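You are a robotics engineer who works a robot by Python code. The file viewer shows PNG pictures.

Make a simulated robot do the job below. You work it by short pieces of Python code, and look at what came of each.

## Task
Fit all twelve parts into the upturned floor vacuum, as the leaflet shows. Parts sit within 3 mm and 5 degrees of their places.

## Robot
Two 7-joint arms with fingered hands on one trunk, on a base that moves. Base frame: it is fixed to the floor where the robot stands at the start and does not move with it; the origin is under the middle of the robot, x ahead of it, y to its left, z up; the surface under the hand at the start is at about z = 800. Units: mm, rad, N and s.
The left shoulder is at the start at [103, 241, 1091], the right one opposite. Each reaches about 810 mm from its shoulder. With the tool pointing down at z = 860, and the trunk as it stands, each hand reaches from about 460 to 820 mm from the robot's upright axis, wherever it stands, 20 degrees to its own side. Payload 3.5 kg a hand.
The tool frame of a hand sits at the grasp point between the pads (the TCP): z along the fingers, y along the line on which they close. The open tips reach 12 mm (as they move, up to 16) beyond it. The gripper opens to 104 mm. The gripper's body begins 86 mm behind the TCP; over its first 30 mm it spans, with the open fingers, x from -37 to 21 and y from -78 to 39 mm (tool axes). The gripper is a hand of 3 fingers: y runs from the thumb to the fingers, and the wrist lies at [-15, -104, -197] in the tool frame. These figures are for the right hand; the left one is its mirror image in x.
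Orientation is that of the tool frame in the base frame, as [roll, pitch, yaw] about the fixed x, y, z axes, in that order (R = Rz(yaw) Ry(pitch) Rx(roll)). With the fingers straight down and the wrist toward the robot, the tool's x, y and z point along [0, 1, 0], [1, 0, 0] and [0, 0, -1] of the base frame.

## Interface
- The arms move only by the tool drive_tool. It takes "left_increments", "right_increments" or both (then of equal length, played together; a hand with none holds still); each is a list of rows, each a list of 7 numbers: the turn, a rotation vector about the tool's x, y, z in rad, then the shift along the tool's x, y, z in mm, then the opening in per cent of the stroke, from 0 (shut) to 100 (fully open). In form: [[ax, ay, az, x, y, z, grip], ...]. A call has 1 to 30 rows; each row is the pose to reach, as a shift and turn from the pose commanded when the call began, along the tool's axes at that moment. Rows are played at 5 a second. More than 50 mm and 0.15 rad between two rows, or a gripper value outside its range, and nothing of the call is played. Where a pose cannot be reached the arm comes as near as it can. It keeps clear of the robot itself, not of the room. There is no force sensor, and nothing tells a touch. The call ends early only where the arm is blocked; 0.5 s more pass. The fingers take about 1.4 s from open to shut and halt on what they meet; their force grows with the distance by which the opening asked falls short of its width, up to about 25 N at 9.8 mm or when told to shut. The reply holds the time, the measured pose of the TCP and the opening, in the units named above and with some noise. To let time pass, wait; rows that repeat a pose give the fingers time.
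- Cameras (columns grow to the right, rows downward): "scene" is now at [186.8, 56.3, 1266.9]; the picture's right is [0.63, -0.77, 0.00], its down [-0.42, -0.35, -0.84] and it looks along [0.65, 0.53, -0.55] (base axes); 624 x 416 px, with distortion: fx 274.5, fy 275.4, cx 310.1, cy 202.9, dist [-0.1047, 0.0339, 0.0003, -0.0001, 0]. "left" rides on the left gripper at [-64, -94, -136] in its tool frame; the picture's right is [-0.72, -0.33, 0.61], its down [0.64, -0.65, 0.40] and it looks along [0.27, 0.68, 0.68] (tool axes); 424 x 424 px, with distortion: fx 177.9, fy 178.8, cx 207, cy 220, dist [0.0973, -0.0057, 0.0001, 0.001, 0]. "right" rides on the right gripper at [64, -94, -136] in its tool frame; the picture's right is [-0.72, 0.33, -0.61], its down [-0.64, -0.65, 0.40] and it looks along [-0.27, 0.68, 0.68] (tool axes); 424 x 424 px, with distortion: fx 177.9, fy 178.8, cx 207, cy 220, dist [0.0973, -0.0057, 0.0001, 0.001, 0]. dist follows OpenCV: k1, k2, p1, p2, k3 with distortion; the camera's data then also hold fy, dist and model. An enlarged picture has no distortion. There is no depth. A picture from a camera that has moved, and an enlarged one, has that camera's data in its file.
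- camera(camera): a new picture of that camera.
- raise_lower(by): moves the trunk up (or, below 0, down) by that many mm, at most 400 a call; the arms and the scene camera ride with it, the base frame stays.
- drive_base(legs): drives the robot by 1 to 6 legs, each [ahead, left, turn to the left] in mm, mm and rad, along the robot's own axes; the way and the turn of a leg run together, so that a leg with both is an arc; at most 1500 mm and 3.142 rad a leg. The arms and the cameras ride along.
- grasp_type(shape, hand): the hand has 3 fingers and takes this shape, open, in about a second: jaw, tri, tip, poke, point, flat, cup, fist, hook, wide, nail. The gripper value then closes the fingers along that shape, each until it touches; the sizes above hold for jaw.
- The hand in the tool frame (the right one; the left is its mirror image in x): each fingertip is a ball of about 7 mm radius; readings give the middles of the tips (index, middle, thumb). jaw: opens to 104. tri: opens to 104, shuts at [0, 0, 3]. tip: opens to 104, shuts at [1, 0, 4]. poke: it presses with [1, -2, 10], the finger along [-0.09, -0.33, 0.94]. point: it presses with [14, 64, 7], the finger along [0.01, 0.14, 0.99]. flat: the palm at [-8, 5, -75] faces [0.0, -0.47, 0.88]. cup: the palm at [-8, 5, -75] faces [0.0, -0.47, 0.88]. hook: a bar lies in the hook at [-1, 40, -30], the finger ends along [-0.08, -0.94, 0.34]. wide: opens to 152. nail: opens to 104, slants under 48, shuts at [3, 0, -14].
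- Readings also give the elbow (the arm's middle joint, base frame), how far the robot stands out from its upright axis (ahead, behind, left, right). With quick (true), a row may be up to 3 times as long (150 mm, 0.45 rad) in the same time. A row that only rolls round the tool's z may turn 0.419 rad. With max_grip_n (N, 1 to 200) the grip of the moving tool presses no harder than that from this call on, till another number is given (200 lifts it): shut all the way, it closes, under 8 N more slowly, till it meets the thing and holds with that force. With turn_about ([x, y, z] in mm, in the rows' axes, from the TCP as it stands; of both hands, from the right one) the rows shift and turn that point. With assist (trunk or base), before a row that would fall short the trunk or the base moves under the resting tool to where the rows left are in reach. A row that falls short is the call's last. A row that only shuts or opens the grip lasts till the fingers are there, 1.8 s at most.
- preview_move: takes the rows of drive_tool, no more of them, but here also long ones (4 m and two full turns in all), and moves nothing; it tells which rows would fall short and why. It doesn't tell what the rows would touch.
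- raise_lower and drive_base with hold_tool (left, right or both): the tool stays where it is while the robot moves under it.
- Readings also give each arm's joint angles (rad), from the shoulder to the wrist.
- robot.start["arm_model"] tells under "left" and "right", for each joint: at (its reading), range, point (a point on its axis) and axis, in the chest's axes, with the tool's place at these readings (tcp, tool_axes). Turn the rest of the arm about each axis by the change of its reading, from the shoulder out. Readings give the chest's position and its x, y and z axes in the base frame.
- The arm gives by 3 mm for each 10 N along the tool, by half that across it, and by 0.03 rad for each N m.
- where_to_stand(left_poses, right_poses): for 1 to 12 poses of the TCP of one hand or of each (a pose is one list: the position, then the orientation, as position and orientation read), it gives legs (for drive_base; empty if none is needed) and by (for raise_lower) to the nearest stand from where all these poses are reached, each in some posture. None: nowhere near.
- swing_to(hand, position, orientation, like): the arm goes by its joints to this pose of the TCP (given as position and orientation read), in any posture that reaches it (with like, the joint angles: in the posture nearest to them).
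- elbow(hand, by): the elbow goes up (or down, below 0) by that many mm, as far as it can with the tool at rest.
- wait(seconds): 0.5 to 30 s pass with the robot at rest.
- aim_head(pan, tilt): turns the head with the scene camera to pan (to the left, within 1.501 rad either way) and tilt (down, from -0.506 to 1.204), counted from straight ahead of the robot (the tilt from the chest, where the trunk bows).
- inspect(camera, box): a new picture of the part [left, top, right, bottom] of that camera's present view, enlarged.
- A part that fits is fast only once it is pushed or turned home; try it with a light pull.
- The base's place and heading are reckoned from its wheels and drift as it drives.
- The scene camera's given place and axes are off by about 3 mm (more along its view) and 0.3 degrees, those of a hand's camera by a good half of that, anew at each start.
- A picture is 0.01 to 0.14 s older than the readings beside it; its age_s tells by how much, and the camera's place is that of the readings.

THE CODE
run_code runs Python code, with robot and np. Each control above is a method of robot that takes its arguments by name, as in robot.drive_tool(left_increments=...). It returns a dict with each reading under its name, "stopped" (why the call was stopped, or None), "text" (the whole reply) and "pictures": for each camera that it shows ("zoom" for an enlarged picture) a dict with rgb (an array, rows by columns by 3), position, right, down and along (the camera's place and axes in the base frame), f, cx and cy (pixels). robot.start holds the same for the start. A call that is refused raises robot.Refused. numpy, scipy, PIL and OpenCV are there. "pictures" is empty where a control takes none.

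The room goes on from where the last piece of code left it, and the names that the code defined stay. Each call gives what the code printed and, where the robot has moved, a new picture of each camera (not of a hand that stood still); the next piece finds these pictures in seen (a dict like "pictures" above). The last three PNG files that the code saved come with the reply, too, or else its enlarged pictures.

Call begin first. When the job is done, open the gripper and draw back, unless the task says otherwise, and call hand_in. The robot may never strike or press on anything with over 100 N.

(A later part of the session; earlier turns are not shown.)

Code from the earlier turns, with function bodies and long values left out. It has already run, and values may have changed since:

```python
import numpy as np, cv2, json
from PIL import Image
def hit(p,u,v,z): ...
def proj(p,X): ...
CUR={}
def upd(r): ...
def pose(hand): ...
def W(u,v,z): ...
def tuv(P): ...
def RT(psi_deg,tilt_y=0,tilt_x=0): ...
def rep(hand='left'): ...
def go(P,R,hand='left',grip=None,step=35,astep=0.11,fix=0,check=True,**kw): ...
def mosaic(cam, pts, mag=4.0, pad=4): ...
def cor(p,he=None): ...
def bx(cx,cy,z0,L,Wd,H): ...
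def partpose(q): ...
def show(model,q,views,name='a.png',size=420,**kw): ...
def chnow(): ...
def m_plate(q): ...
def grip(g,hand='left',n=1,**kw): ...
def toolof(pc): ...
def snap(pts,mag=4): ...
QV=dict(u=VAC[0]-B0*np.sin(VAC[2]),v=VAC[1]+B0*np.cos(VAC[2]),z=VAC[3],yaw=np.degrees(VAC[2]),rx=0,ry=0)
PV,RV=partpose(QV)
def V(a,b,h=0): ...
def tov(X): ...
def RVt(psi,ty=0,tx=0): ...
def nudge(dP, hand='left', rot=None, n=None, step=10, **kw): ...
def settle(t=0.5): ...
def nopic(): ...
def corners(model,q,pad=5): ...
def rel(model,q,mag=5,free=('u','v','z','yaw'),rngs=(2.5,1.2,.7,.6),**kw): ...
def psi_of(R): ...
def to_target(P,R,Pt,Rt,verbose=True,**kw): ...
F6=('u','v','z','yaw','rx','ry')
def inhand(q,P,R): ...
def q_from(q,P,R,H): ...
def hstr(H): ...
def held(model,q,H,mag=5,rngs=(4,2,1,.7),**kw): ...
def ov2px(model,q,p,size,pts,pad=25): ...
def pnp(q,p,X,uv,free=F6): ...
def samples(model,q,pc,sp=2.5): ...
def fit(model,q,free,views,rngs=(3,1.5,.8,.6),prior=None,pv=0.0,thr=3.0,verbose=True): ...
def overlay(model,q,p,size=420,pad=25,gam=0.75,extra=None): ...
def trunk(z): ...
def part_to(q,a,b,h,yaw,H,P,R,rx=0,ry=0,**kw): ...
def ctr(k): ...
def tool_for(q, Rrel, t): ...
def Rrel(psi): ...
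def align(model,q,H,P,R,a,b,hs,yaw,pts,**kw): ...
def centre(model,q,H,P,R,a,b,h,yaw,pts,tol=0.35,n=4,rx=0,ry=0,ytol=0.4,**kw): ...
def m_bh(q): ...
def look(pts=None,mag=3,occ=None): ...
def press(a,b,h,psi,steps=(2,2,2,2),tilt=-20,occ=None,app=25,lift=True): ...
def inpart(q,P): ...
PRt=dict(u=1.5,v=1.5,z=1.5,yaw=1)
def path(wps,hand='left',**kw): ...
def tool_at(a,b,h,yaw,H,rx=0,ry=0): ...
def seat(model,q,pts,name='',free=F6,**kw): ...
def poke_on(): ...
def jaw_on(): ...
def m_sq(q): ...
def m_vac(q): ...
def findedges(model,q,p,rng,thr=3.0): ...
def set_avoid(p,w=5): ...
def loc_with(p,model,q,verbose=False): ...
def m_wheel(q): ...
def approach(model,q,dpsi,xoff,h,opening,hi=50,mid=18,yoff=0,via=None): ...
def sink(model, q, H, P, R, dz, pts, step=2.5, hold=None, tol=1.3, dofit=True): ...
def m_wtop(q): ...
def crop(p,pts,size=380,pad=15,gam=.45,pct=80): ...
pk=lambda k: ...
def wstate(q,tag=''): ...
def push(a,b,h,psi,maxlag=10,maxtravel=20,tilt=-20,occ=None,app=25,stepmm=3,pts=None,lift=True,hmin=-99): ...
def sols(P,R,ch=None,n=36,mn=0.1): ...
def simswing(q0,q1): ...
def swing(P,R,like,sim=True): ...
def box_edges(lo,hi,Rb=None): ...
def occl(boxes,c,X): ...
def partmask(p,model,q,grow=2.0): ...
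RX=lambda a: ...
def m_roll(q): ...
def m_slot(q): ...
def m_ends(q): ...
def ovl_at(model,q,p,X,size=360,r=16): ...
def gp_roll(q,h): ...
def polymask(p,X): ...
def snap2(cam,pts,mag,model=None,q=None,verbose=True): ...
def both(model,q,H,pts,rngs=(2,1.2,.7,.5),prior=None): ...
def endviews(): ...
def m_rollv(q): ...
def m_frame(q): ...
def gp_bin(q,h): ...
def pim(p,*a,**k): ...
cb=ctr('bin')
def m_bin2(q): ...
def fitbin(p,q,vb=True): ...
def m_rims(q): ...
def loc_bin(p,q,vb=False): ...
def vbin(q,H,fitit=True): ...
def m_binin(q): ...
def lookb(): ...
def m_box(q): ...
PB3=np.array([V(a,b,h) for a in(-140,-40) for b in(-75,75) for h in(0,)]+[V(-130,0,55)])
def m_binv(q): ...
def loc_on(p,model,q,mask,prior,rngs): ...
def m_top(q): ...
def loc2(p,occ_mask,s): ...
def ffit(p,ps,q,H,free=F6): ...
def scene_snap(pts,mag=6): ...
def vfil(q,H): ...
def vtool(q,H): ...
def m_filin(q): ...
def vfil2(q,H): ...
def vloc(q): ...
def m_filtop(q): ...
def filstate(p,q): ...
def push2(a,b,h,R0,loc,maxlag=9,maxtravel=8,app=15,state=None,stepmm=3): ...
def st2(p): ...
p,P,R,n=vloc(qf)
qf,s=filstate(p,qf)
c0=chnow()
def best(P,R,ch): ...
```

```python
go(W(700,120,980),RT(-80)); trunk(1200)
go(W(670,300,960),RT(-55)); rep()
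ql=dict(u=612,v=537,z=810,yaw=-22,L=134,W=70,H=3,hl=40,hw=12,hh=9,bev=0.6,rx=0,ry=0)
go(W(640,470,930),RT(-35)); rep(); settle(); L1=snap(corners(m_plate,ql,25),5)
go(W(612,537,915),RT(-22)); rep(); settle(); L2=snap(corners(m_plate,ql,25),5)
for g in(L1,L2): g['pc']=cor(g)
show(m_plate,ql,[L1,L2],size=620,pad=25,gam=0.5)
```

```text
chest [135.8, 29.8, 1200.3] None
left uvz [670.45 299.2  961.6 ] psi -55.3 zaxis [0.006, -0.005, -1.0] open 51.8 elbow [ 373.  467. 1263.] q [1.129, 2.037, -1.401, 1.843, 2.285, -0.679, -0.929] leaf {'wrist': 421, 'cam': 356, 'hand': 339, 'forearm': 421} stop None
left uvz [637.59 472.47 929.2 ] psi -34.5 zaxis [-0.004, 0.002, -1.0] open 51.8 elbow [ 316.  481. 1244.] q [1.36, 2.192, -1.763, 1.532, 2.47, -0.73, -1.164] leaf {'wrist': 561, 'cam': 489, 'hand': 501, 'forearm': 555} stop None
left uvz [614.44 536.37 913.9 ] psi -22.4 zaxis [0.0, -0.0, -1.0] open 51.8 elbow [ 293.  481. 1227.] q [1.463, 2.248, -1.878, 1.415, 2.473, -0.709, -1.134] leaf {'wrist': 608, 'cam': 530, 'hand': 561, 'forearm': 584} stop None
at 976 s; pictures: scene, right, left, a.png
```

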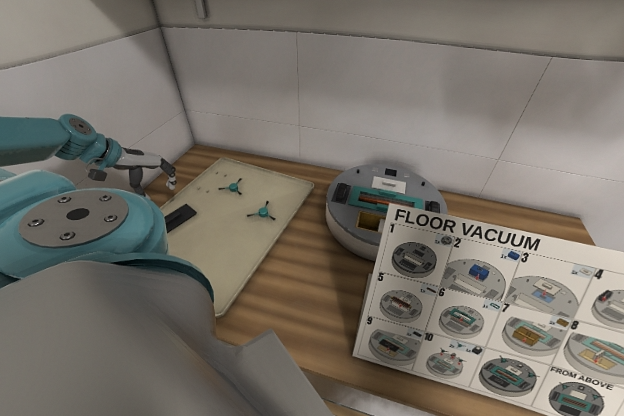

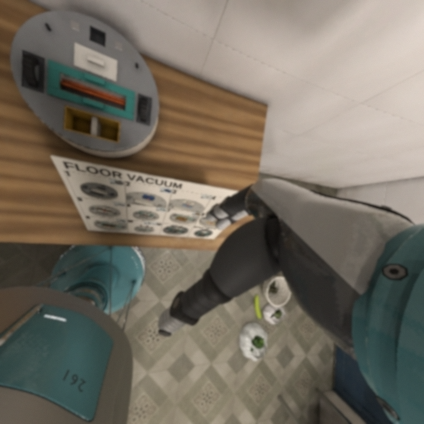

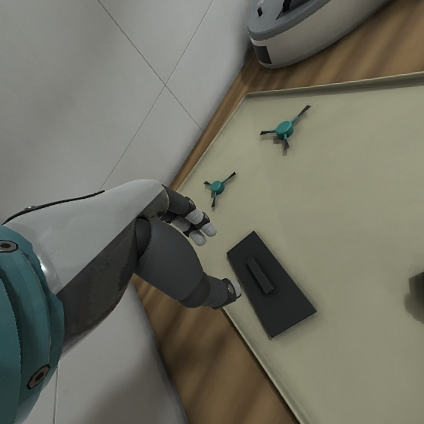

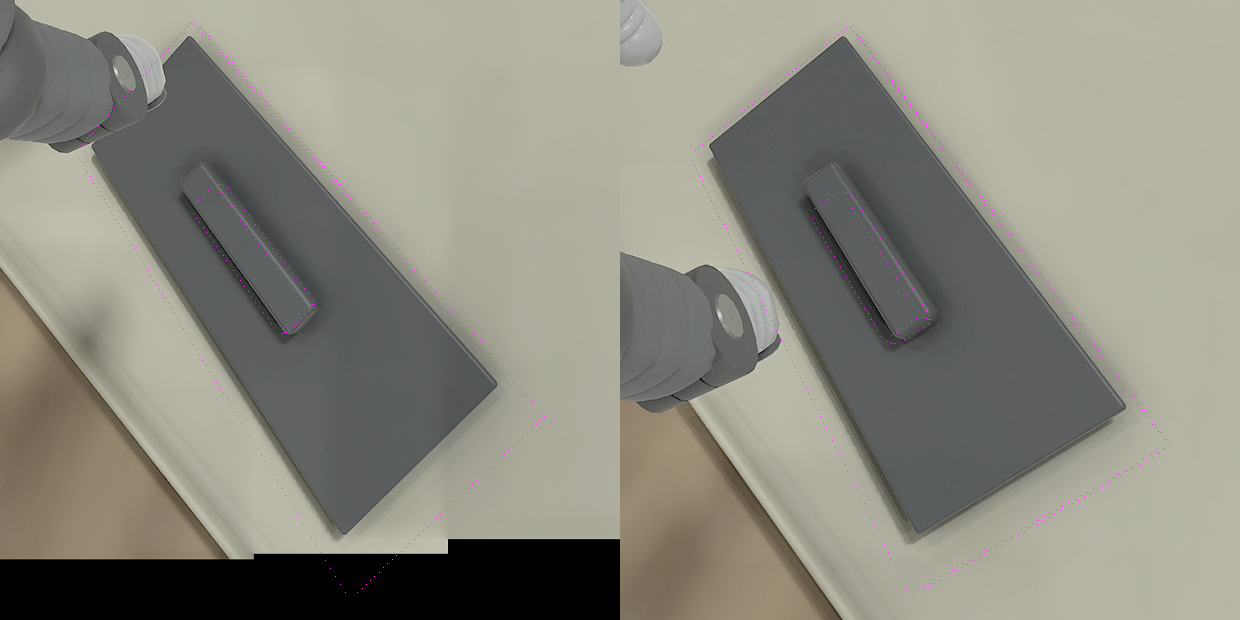

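```python
a2=ov2px(m_plate,ql,L2,620,[(89,146),(223,37),(506,406),(299,533)],pad=25)
X=np.array([tuv(hit(L2['pc'],*a,812.5)) for a in a2]); print(X); c=X.mean(0); dd=(X[0]+X[1]-X[2]-X[3])/2
ql.update(u=c[0],v=c[1],yaw=np.degrees(np.arctan2(dd[1],dd[0])),L=np.linalg.norm(dd),W=np.linalg.norm(X[0]-X[1]+X[3]-X[2])/2,hl=47,z=809.5); print(ql)
go(W(c[0]+10,c[1]-25,855),RT(ql['yaw'])); rep(); settle(); L3=snap(corners(m_plate,ql,15),5)
go(W(c[0],c[1],860),RT(ql['yaw'])); rep(); settle(); L4=snap(corners(m_plate,ql,15),5)
ql=fit(m_plate,dict(ql,inner=True),['u','v','z','yaw','L','W','H','hl','hw','hh'],[L1,L2,L3,L4],rngs=(3,2,1,.6),pv=0.5,prior=dict(z=2,H=1),thr=2)
show(m_plate,ql,[L3,L4],size=620,pad=8,gam=0.5)
```

```text
[[682.1  537.76 812.5 ]
 [660.64 483.81 812.5 ]
 [546.97 528.17 812.5 ]
 [568.24 582.21 812.5 ]]
{'u': np.float64(614.4881443531649), 'v': np.float64(532.9862179487809), 'z': 809.5, 'yaw': np.float64(-21.319704421788664), 'L': np.float64(122.12240542201447), 'W': np.float64(58.070925640763356), 'H': 3, 'hl': 47, 'hw': 12, 'hh': 9, 'bev': 0.6, 'rx': 0, 'ry': 0}
left uvz [626.52 505.94 853.5 ] psi -20.9 zaxis [-0.001, -0.001, -1.0] open 51.8 elbow [ 314.  487. 1206.] q [1.567, 2.169, -2.073, 1.452, 2.454, -0.518, -1.11] leaf {'wrist': 572, 'cam': 494, 'hand': 540, 'forearm': 561} stop None
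left uvz [613.13 533.4  861.3 ] psi -21.5 zaxis [0.004, 0.001, -1.0] open 51.8 elbow [ 298.  484. 1194.] q [1.644, 2.224, -2.061, 1.377, 2.421, -0.637, -1.166] leaf {'wrist': 601, 'cam': 523, 'hand': 563, 'forearm': 576} stop None
u=614.19(0.64) v=534.06(0.34) z=812.87(1.22) yaw=-21.49(0.03) L=122.63(0.70) W=60.52(0.34) H=-0.00(0.16) hl=50.30(0.37) hw=11.68(0.12) hh=7.84(0.15) | n 1193 mad 0.06 ('pv', [[-0.2, -1.0, 0.6], [0.5, 0.3, -0.6], [0.5, -0.0, 0.1], [-0.7, 0.7, -0.4]])
at 978 s; pictures: scene, left, a.png
```

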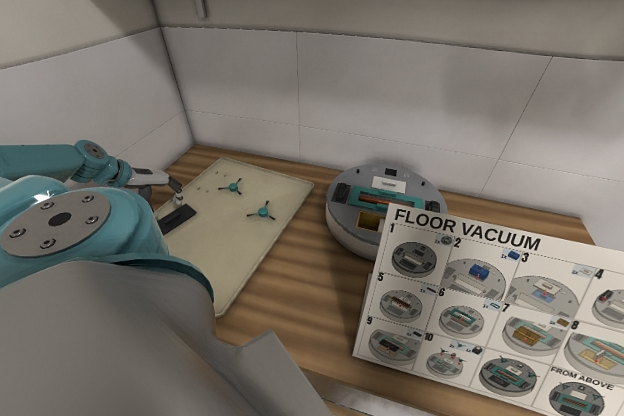

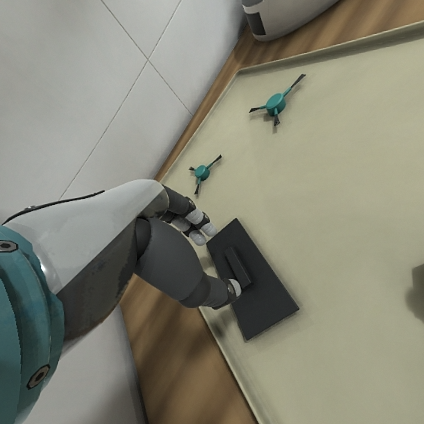

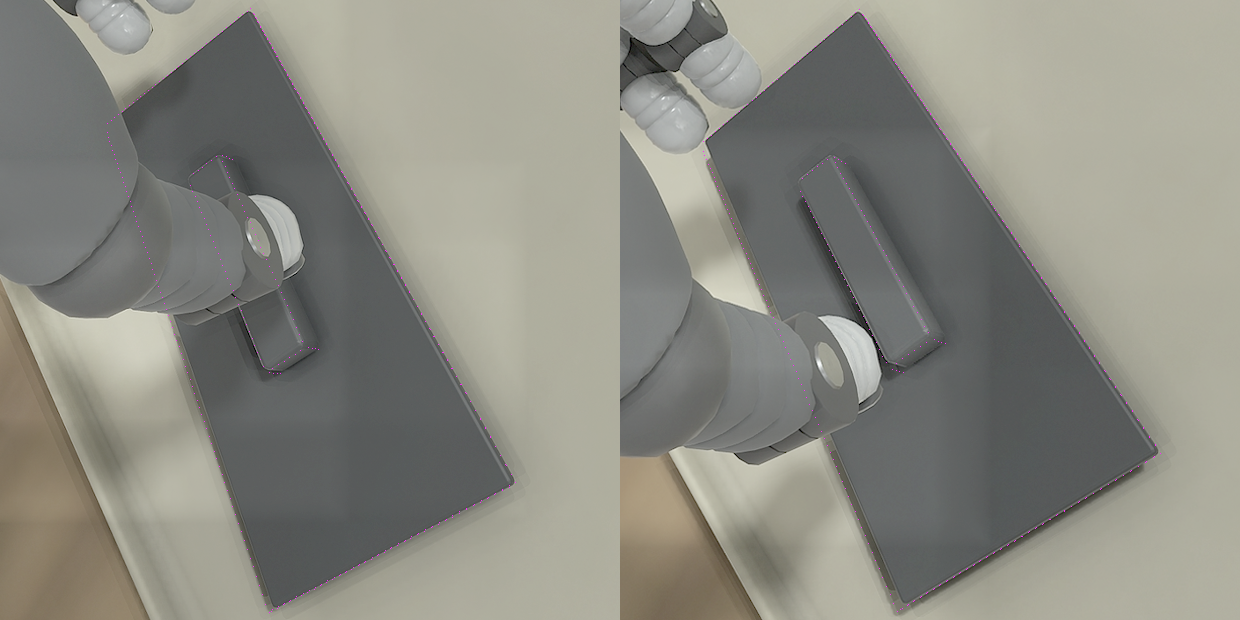

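```python
KC=(-.9,-.9,1.1)
ql.update(L=122,W=58.2,H=3,z=809.8,hl=50,hw=12,hh=8,u=614.4,v=533.2)
ql=fit(m_plate,dict(ql,inner=False,chan=KC,nchan=12),['u','v','z','yaw','L','W','H','hl','hw','hh'],[L1,L2,L3,L4],rngs=(2,1,.6),pv=0.5,prior=dict(z=2,H=.5),thr=2)
show(m_plate,ql,[L2,L4],size=620,pad=8,gam=0.5)
ps=mosaic('scene',corners(m_plate,ql,15),6); ps['pc']=cor(ps); Image.fromarray(overlay(m_plate,ql,ps,size=700,pad=10,gam=.5)).save('b.png')
```

```text
u=614.17(0.64) v=533.54(0.33) z=809.77(1.25) yaw=-21.49(0.03) L=122.75(0.71) W=58.07(0.35) H=3.47(0.33) hl=49.52(0.32) hw=11.17(0.12) hh=9.59(0.23) | n 840 mad 0.04 ('pv', [[-0.2, -1.0, 0.4], [0.2, 0.6, -1.2], [0.3, -0.4, 0.9], [-0.3, 0.8, -0.2]])
at 978 s; pictures: a.png, b.png
```

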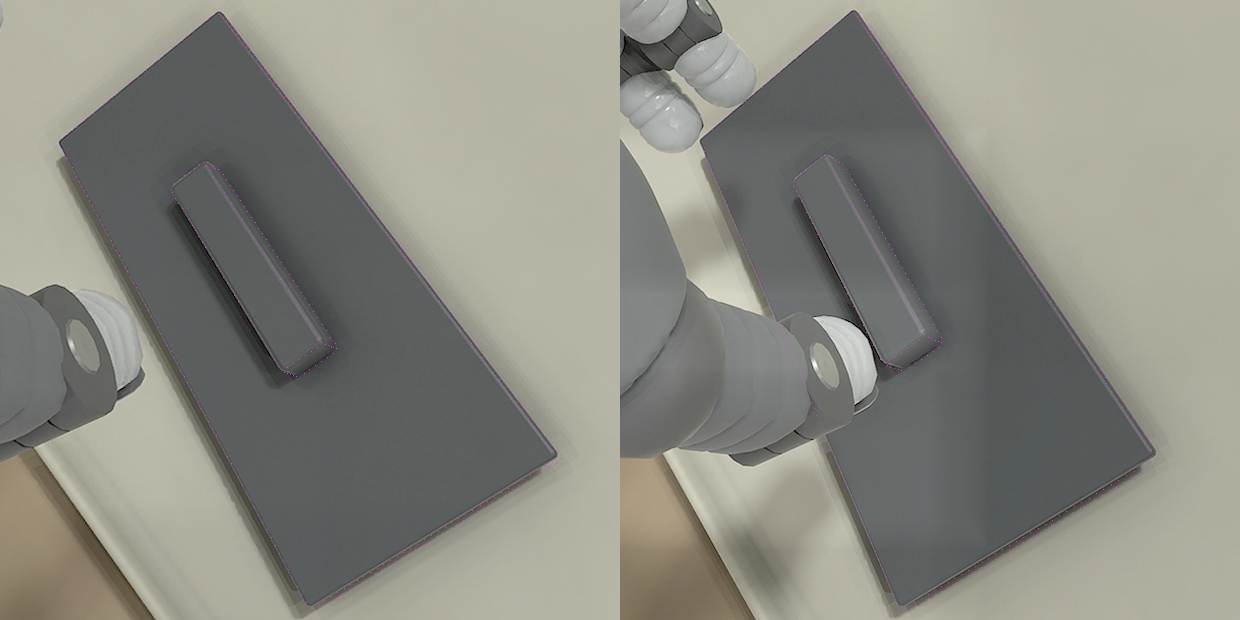

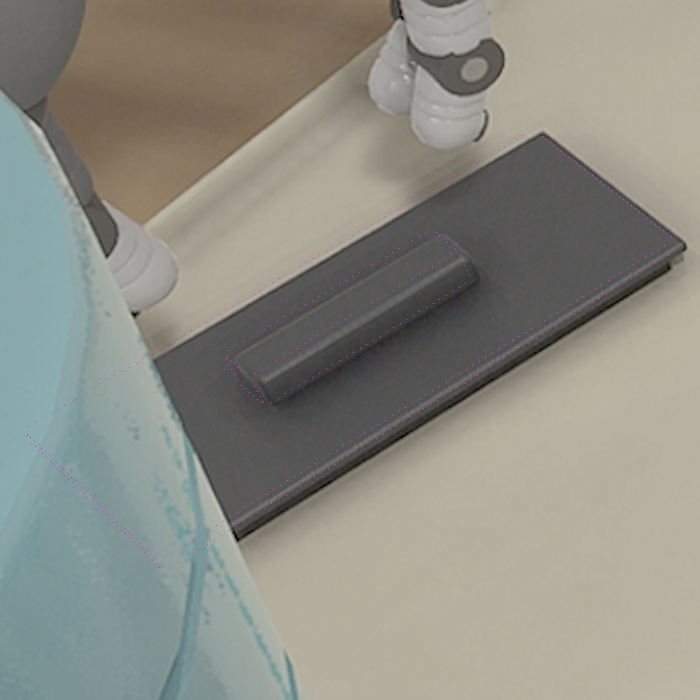

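```python
def m_lid(q): return {'boxes':[bx(0,0,0,q['L'],q['W'],q['H']),bx(0,0,-q['ph'],q['L']-2*q['pi'],q['W']-2*q['pi'],q['ph']),bx(0,0,q['H'],q['hl'],q['hw'],q['hh'])]}
ql.update(ph=5,pi=3.7,L=121.9,W=58.2,H=3,nchan=24,u=614.5)
ql=fit(m_lid,ql,['u','v','z','yaw','L','W','H','hl','hw','hh','ph'],[L1,L2,L3,L4],rngs=(1.5,1,.6),pv=0.5,prior=dict(z=2,H=.3,ph=1),thr=2)
show(m_lid,ql,[L2,L4],name='b.png',size=620,pad=8,gam=0.5)
def gp_lid(q,h):
    R=RT(q['yaw'],0,-1); return W(q['u'],q['v'],q['z']+q['H']+h)-R@np.array([2.3,0,3.5]),R
grip(60)
p,ql,P,R=rel(m_lid,ql,prior=PRt,thr=2); to_target(P,R,*gp_lid(ql,22),step=8)
p,ql,P,R=rel(m_lid,ql,prior=PRt,thr=2); to_target(P,R,*gp_lid(ql,9),step=4)
p,ql,P,R=rel(m_lid,ql,prior=PRt,thr=2); print([inpart(ql,P+R@np.array(t)).round(1) for t in CUR['left_fingertips']],psi_of(R)-ql['yaw']); rep()
show(m_lid,ql,[p],size=700,pad=8,gam=0.5)
```

```text
u=614.23(0.64) v=533.53(0.33) z=809.89(1.24) yaw=-21.49(0.03) L=122.88(0.72) W=58.16(0.34) H=3.21(0.25) hl=49.52(0.33) hw=11.13(0.12) hh=9.71(0.22) ph=5.00(1.00) | n 843 mad 0.04 ('pv', [[-0.2, -0.9, 0.4], [0.2, 0.6, -1.1], [0.3, -0.4, 0.9], [-0.3, 0.8, -0.2]])
u=614.34(0.09) v=532.72(0.04) z=810.11(0.16) yaw=-21.45(0.06) | n 220 mad 0.04 
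move [ -0.61  -2.16 -23.45] rot deg [-0.48 -0.61 -0.04]
u=614.48(0.11) v=533.19(0.07) z=809.03(0.27) yaw=-21.56(0.07) | n 172 mad 0.02 
move [  2.8   -0.56 -15.68] rot deg [-0.05 -0.54 -0.04]
u=613.70(0.11) v=533.05(0.08) z=809.44(0.26) yaw=-21.45(0.07) | n 162 mad 0.04 
[array([40.3, -6.4, 12.3]), array([40.7, 10.6, 12.7]), array([-37.3,  -0.2,  11.3])] -0.015421409362151195
left uvz [616.16 531.15 825.  ] psi -21.5 zaxis [0.022, -0.005, -1.0] open 61.7 elbow [ 303.  484. 1165.] q [1.806, 2.204, -2.21, 1.299, 2.426, -0.616, -1.241] leaf {'wrist': 599, 'cam': 521, 'hand': 566, 'forearm': 569} stop None
at 983 s; pictures: scene, left, b.png, a.png
```

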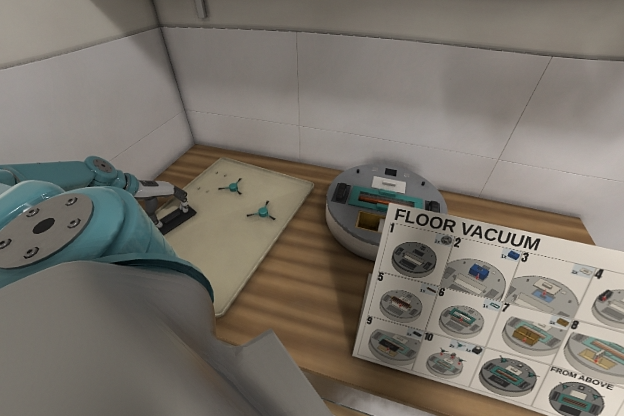

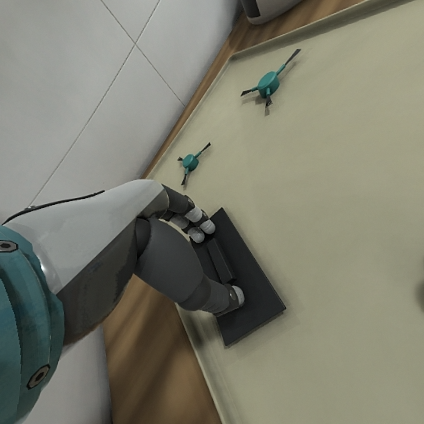

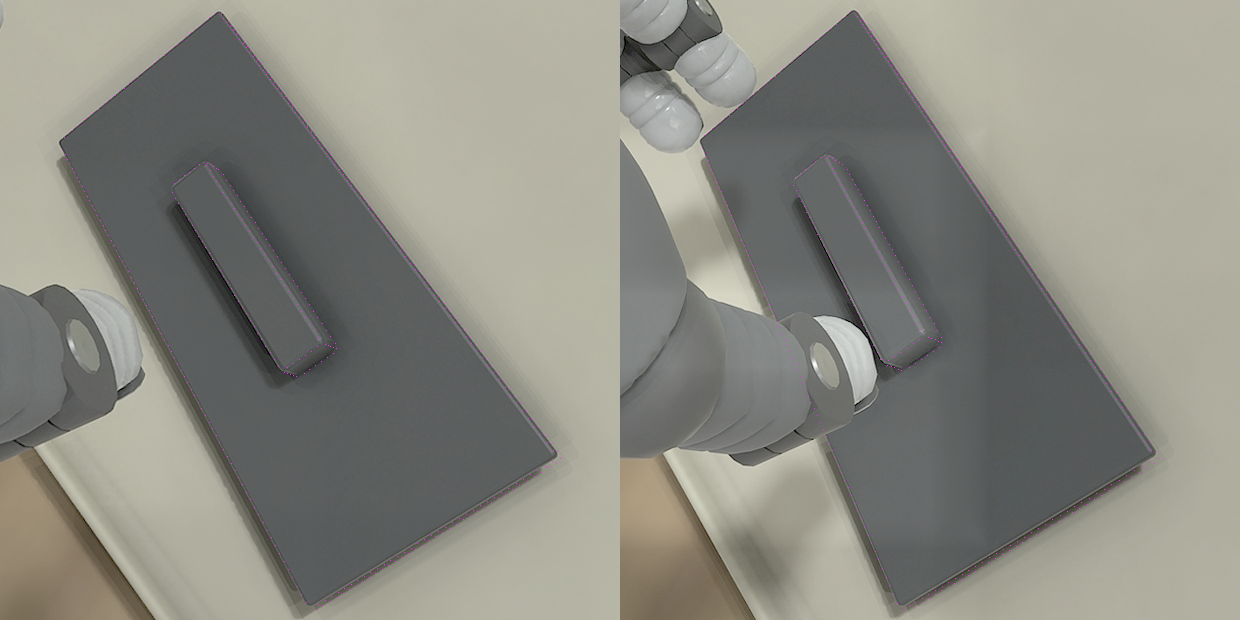

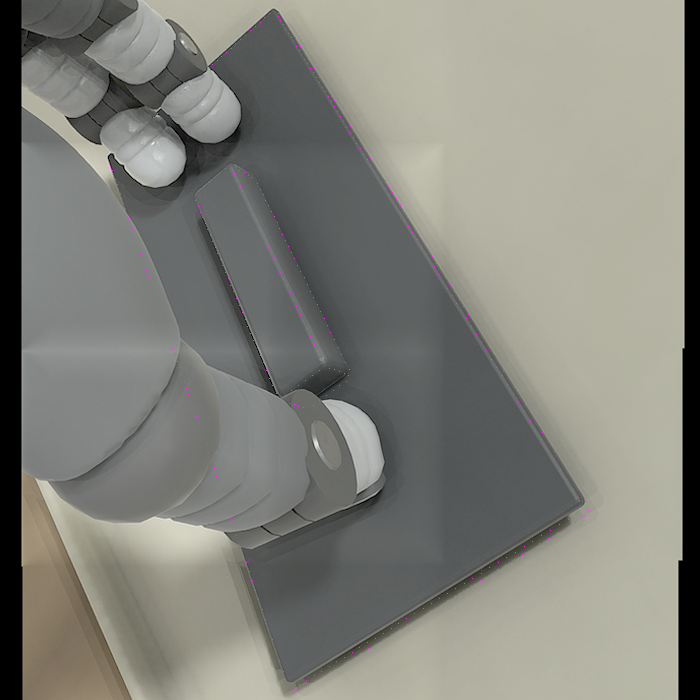

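```python
Pp,Rp=partpose(ql); u_=tuv(Pp+Rp[:,0]*0.7); ql.update(u=u_[0],v=u_[1],L=121.7,hl=49.5,hw=11.6,hh=9.3,H=3.1)
def gp_lid(q,h):
    R=RT(q['yaw'],0,-0.3); return W(q['u'],q['v'],q['z']+q['H']+h)-R@np.array([2.3,0,3.5]),R
ql['chan']=None
for i in range(3):
    to_target(P,R,*gp_lid(ql,8.2),step=2)
    p,ql,P,R=rel(m_lid,ql,prior=PRt,thr=2,rngs=(1.5,.8,.5)); T_=np.array([inpart(ql,P+R@np.array(t)) for t in CUR['left_fingertips']]); print(T_.round(1).tolist())
    if abs(T_[:2,1].mean())<0.7: break
nudge([0,0,-(T_[:,2].mean()-ql['H']-6.8)],step=1.2)
grip(0,max_grip_n=5); settle(); print(CUR['left_opening'],CUR['left_fingertips'])
p,ql,P,R=rel(m_lid,ql,prior=PRt,thr=2,rngs=(2,.8,.5)); Hl=inhand(ql,P,R); print(hstr(Hl),np.array([inpart(ql,P+R@np.array(t)) for t in CUR['left_fingertips']]).round(1).tolist())
show(m_lid,ql,[p],size=700,pad=8,gam=0.5)
```

```text
move [-2.32 -0.79 -1.01] rot deg [0.19 1.08 0.01]
u=614.35(0.11) v=533.79(0.07) z=809.74(0.25) yaw=-21.36(0.07) | n 162 mad 0.02 
[[38.8, -7.3, 10.8], [39.3, 9.7, 11.0], [-38.2, -0.7, 12.0]]
move [-1.33 -0.27 -0.13] rot deg [ 0.14 -0.03  0.06]
u=613.34(0.11) v=533.87(0.07) z=810.38(0.24) yaw=-21.20(0.07) | n 162 mad 0.02 
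[[38.6, -8.2, 11.4], [39.1, 9.6, 11.6], [-37.8, -1.7, 12.6]]
move [-0.88  0.28 -0.7 ] rot deg [0.07 0.11 0.38]
u=612.96(0.10) v=532.93(0.06) z=809.06(0.22) yaw=-21.12(0.07) | n 164 mad 0.01 
[[39.2, -7.9, 10.3], [39.4, 9.2, 11.2], [-40.1, -1.0, 11.8]]
53.0 [[-5.6, 31.9, 3.8], [11.2, 32.2, 3.5], [0.3, -34.8, 2.5]]
u=613.46(0.12) v=533.04(0.08) z=809.48(0.30) yaw=-21.17(0.08) | n 151 mad 0.02 
[ 2.83 -0.92 15.45] [179.74  -0.02  90.27] [[32.0, -8.2, 11.0], [32.5, 7.8, 11.2], [-32.7, -2.9, 12.6]]
at 989 s; pictures: scene, left, a.png
```

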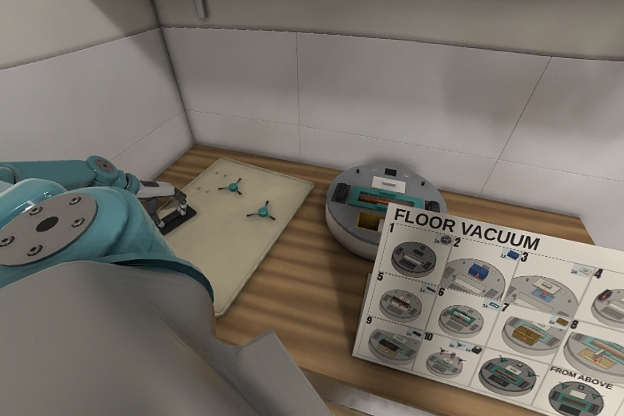

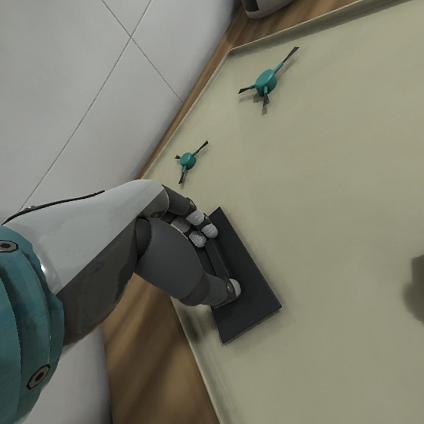

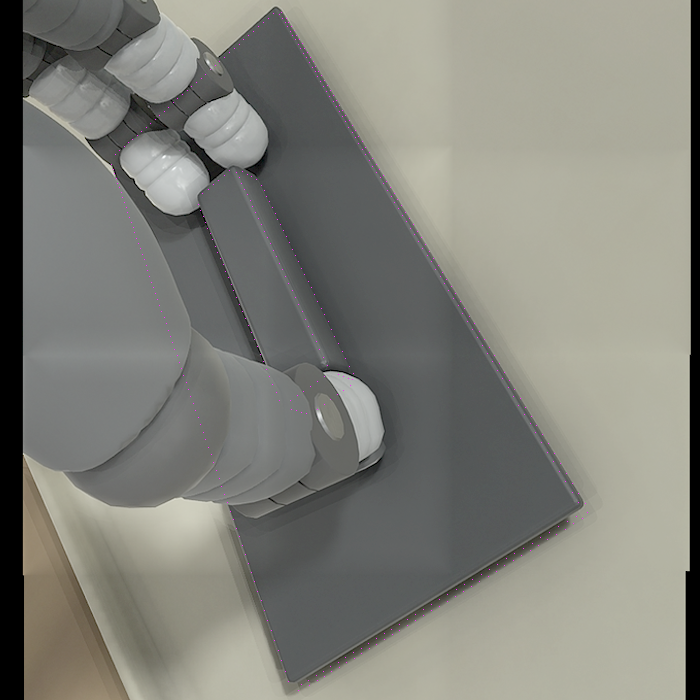

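```python
grip(58,max_grip_n=200); settle()
P0,R0=pose('left'); nudge([0,0,-0.9],rot=R0[:,0]*np.radians(-1.5),n=2)
p,ql,P,R=rel(m_lid,ql,prior=PRt,thr=2,rngs=(2,.8,.5)); print(np.array([inpart(ql,P+R@np.array(t)) for t in CUR['left_fingertips']]).round(1).tolist())
grip(0,max_grip_n=5); settle(); print(CUR['left_opening'],CUR['left_fingertips'])
p,ql,P,R=rel(m_lid,ql,prior=PRt,thr=2,rngs=(2,.8,.5)); Hl=inhand(ql,P,R); print(hstr(Hl),np.array([inpart(ql,P+R@np.array(t)) for t in CUR['left_fingertips']]).round(1).tolist())
ps=mosaic('scene',corners(m_plate,ql,15),6); ps['pc']=cor(ps)
Image.fromarray(np.hstack([overlay(m_lid,ql,p,size=620,pad=8,gam=.5),overlay(m_lid,dict(ql,sp=100),ps,size=620,pad=0,gam=.5)])).save('a.png')
```

```text
u=612.84(0.11) v=531.83(0.07) z=809.65(0.24) yaw=-21.20(0.07) | n 159 mad 0.02 
[[37.6, -8.5, 12.9], [37.2, 8.1, 13.3], [-36.2, -3.5, 11.9]]
51.6 [[-5.7, 32.3, 3.6], [11.0, 32.2, 4.1], [0.3, -34.1, 3.6]]
u=612.38(0.11) v=532.32(0.07) z=811.24(0.24) yaw=-21.14(0.07) | n 153 mad 0.03 
[ 3.01  1.57 15.57] [-179.94   -1.     90.26] [[29.1, -8.4, 11.8], [30.3, 8.6, 12.5], [-35.9, -2.9, 11.3]]
at 994 s; pictures: scene, a.png
```

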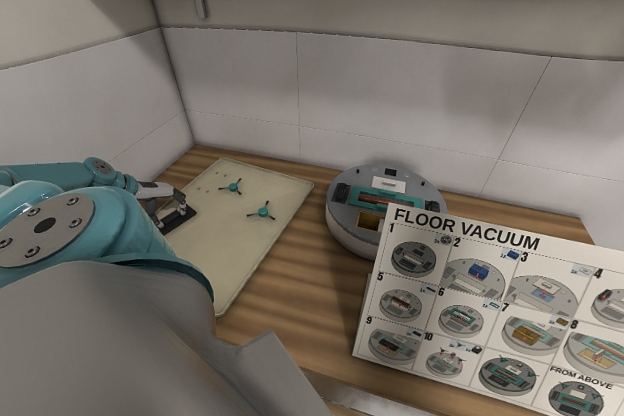

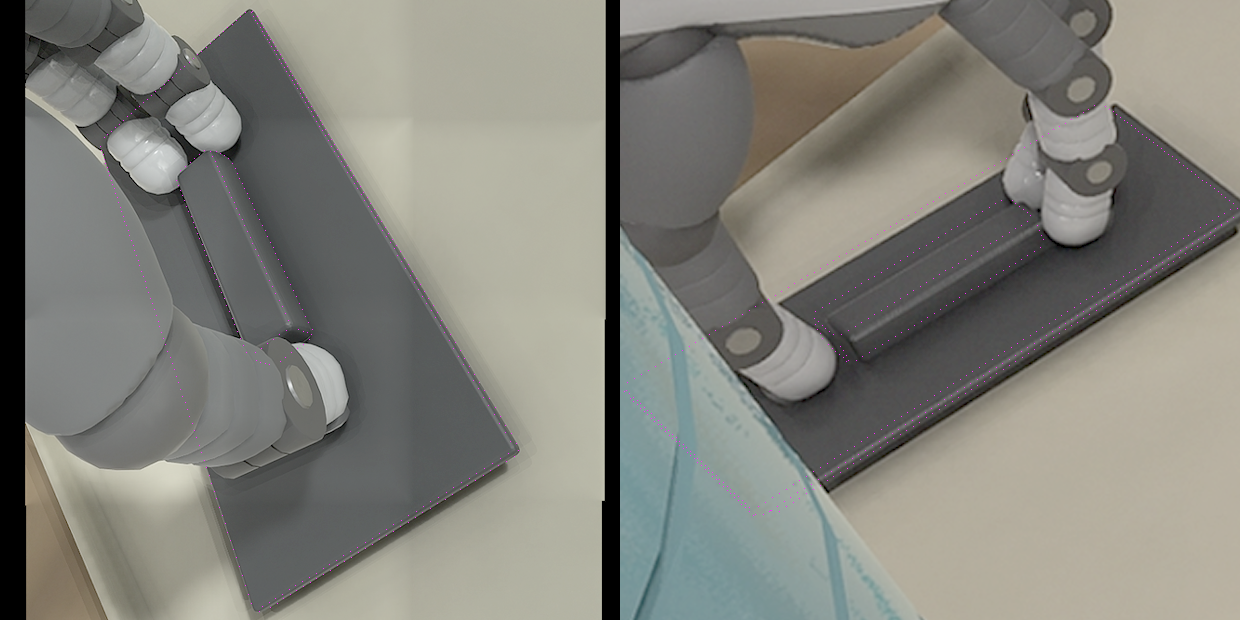

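```python
nudge([0,0,0.8],step=0.5); grip(0,n=3,max_grip_n=5); settle(1.0); print(CUR['left_opening'],CUR['left_fingertips'])
p,ql,P,R=rel(m_lid,ql,prior=PRt,thr=2,rngs=(2,.8,.5)); Hl=inhand(ql,P,R); print(hstr(Hl),np.array([inpart(ql,P+R@np.array(t)) for t in CUR['left_fingertips']]).round(1).tolist())
ps=mosaic('scene',corners(m_plate,ql,15),6); ps['pc']=cor(ps)
def plain(p,pts,size=620,gam=.5):
    uv=proj(p['pc'],pts); c=(uv.min(0)+uv.max(0))/2; r=(uv.max(0)-uv.min(0)).max()/2+8; s=size/(2*r)
    M=np.array([[s,0,-(c[0]-r)*s],[0,s,-(c[1]-r)*s]]); im=cv2.warpAffine(p['rgb'],M,(size,size),flags=cv2.INTER_CUBIC); return (255*(im/255.)**gam).astype(np.uint8)
Pp,Rp=partpose(ql); hp=np.array([Pp+Rp@np.array([x,y,z]) for x in(-45,45) for y in(-12,12) for z in(0,22)])
Image.fromarray(np.hstack([plain(p,hp),plain(ps,hp)])).save('a.png')
```

```text
47.7 [[-5.5, 30.8, 4.3], [10.7, 30.6, 4.4], [-0.1, -30.6, 2.1]]
u=613.47(0.11) v=532.44(0.06) z=810.04(0.22) yaw=-21.04(0.08) | n 148 mad 0.03 
[ 3.11  0.75 15.  ] [-179.88   -1.29   90.07] [[29.8, -8.6, 11.4], [29.6, 7.6, 11.3], [-31.6, -3.2, 12.2]]
at 997 s; pictures: scene, a.png
```

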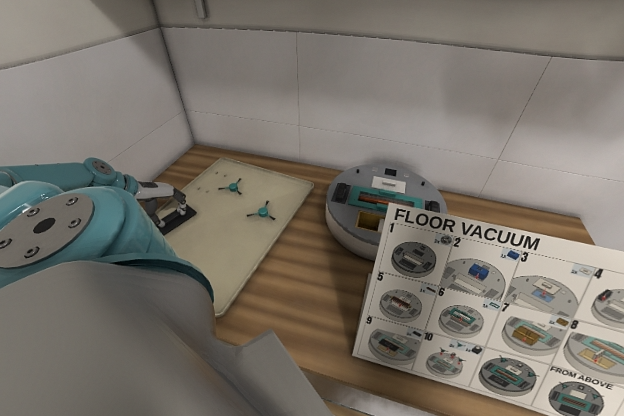

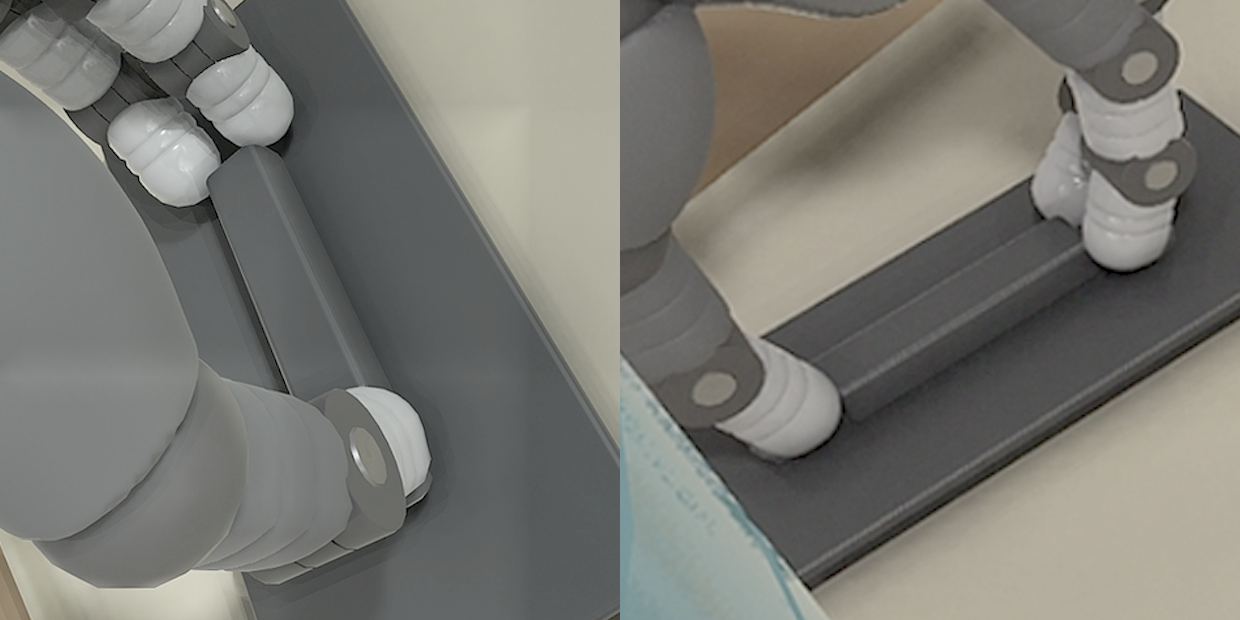

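```python
nudge([0,0,6],step=2)
p,ql,Hl=held(m_lid,ql,Hl,rngs=(2.5,1.2,.7),thr=2)
robot.wait(seconds=2.0); p,ql,Hl=held(m_lid,ql,Hl,rngs=(2.5,1.2,.7),thr=2)
ps=mosaic('scene',corners(m_plate,ql,15),6); ps['pc']=cor(ps)
Image.fromarray(np.hstack([overlay(m_lid,ql,p,size=620,pad=8,gam=.5),plain(ps,corners(m_plate,ql,0))])).save('a.png')
```

```text
u=612.64(0.22) v=534.09(0.10) z=811.29(0.32) yaw=-21.65(0.11) rx=-0.37(0.55) ry=-1.24(0.35) | n 152 mad 0.01 
in hand [ 3.62  0.43 15.75] [179.64  -0.46  90.74] 46.2 [[-6.1, 29.8, 3.6], [10.7, 30.6, 4.4], [1.6, -32.1, 3.1]]
u=612.89(0.22) v=533.84(0.10) z=810.99(0.32) yaw=-21.17(0.11) rx=-0.08(0.57) ry=-1.76(0.37) | n 151 mad 0.01 
in hand [ 3.48  0.67 16.02] [179.94   0.08  90.25] 45.5 [[-6.1, 29.8, 3.6], [10.7, 30.6, 4.4], [0.7, -29.9, 2.9]]
at 1001 s; pictures: scene, a.png
```

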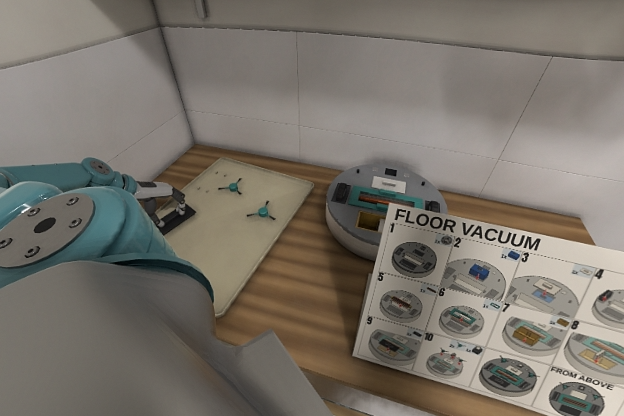

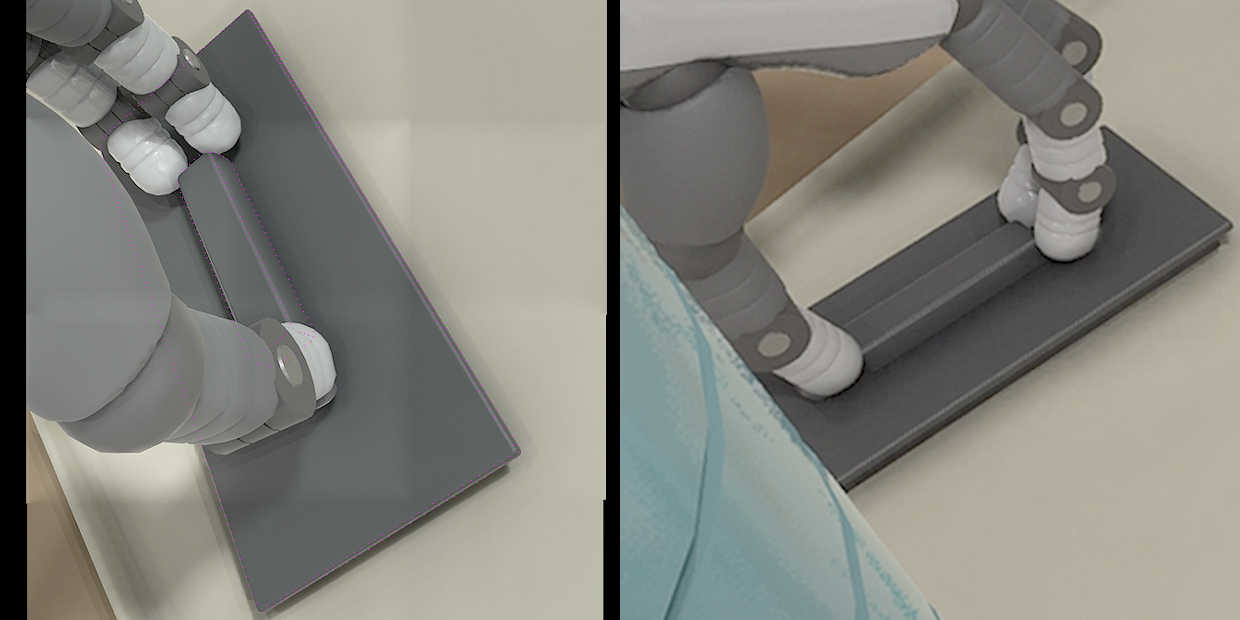

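```python
nudge([0,0,4],step=2)
for i in range(4):
    p,ql,Hl=held(m_lid,ql,Hl,rngs=(2.5,1.2,.7),thr=2); print('t',CUR['t'])
    if i<3: upd(robot.wait(seconds=2.0))
ps=mosaic('scene',corners(m_plate,ql,15),6); ps['pc']=cor(ps)
Image.fromarray(np.hstack([overlay(m_lid,ql,p,size=620,pad=8,gam=.5),plain(ps,corners(m_plate,ql,0))])).save('a.png')
```

```text
u=612.59(0.21) v=533.63(0.10) z=814.23(0.32) yaw=-21.04(0.11) rx=-0.24(0.56) ry=-1.95(0.36) | n 151 mad 0.01 
in hand [ 3.41  0.69 16.06] [179.8    0.27  90.14] 45.5 [[-6.1, 29.8, 3.6], [10.7, 30.6, 4.4], [0.7, -29.9, 2.9]]
t 1002.4
u=612.61(0.21) v=533.61(0.10) z=814.22(0.32) yaw=-21.04(0.11) rx=-0.24(0.56) ry=-1.97(0.36) | n 151 mad 0.01 
in hand [ 3.41  0.7  16.07] [179.81   0.28  90.14] 45.5 [[-6.1, 29.8, 3.6], [10.7, 30.6, 4.4], [0.7, -29.9, 2.9]]
t 1004.9
u=612.62(0.21) v=533.61(0.10) z=814.22(0.32) yaw=-21.04(0.11) rx=-0.24(0.56) ry=-1.97(0.36) | n 151 mad 0.01 
in hand [ 3.41  0.7  16.07] [179.81   0.29  90.14] 45.5 [[-6.1, 29.8, 3.6], [10.7, 30.6, 4.4], [0.7, -29.9, 2.9]]
t 1007.4
u=612.62(0.21) v=533.61(0.10) z=814.22(0.32) yaw=-21.04(0.11) rx=-0.23(0.56) ry=-1.97(0.36) | n 151 mad 0.01 
in hand [ 3.41  0.7  16.07] [179.81   0.29  90.14] 45.5 [[-6.1, 29.8, 3.6], [10.7, 30.6, 4.4], [0.7, -29.9, 2.9]]
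t 1010.0
at 1010 s; pictures: scene, left, a.png
```

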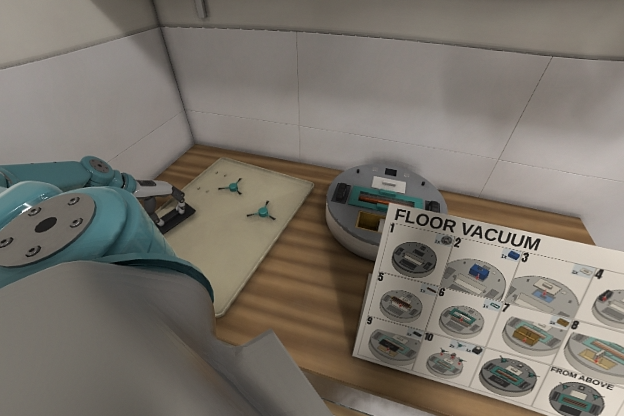

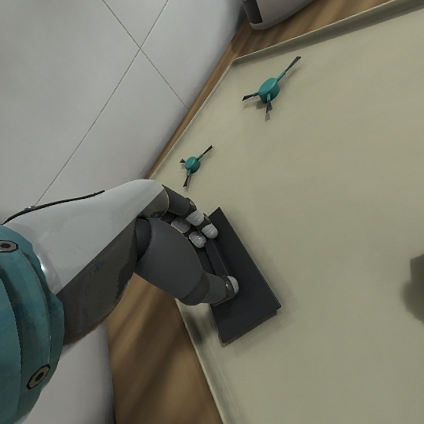

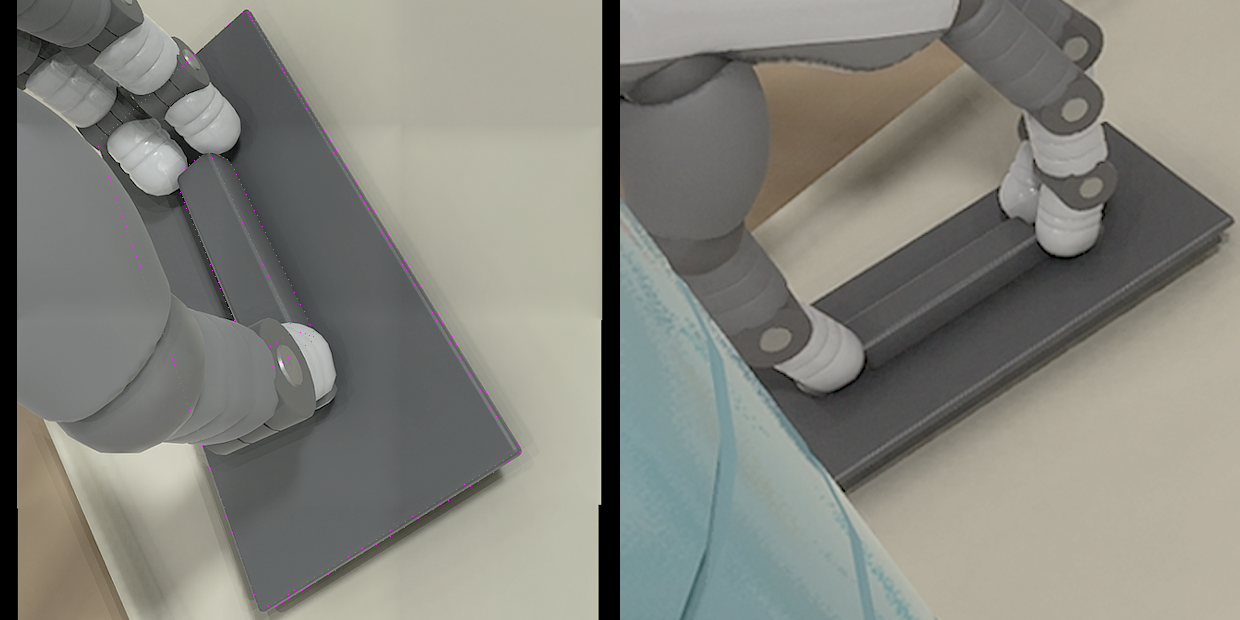

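```python
P0,R0=pose('left')
Pt,Rt=tool_at(cb[0],0.1,22,-90,Hl); print(psi_of(Rt))
path([(P0+[0,0,25],R0,6),(W(620,440,870),RT(-35,0,-1.5),14),(W(640,340,895),RT(-50,0,-1.5),16)]); rep()
p,ql,Hl=held(m_lid,ql,Hl,rngs=(2.5,1.2,.7),thr=2)
assert Hl[0][2]<17.2
path([(W(680,230,925),RT(-70,0,-1.5),16),(tool_at(cb[0],120,36,-90,Hl)[0],Rt,16),(Pt+[0,0,8],Rt,16),(Pt,Rt,5)]); rep()
PB4=np.array([V(a,b,h) for a in(-140,-30) for b in(-85,100) for h in(0,30)])
settle(); p=snap(PB4,5); p['pc']=cor(p); ps=scene_snap(PB4); q0=q_from(ql,*toolof(p['pc']),Hl)
Image.fromarray(np.hstack([overlay(m_lid,q0,p,size=620,pad=40),overlay(m_lid,q0,ps,size=620,pad=10)])).save('a.png')
```

```text
-89.38303855208723
left uvz [641.09 340.53 894.5 ] psi -50.2 zaxis [0.013, -0.014, -1.0] open 45.4 elbow [ 343.  478. 1226.] q [1.436, 2.094, -1.817, 1.831, 2.229, -0.588, -1.026] leaf {'wrist': 447, 'cam': 388, 'hand': 381, 'forearm': 447} stop None
u=643.86(0.23) v=342.44(0.06) z=879.78(0.32) yaw=-50.03(0.11) rx=0.06(0.58) ry=-1.50(0.36) | n 147 mad 0.01 
in hand [ 3.47  0.78 16.01] [-179.87    0.32   90.  ] 45.4 [[-6.1, 29.8, 3.6], [10.7, 30.6, 4.4], [0.7, -29.9, 2.9]]
left uvz [712.55 -22.95 914.6 ] psi -89.5 zaxis [0.003, 0.002, -1.0] open 45.4 elbow [ 563.  303. 1159.] q [1.484, 1.096, -1.541, 1.548, 1.869, -0.86, -0.691] leaf {'wrist': 182, 'cam': 109, 'hand': 154, 'forearm': 182} stop None
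at 1021 s; pictures: scene, left, a.png
```

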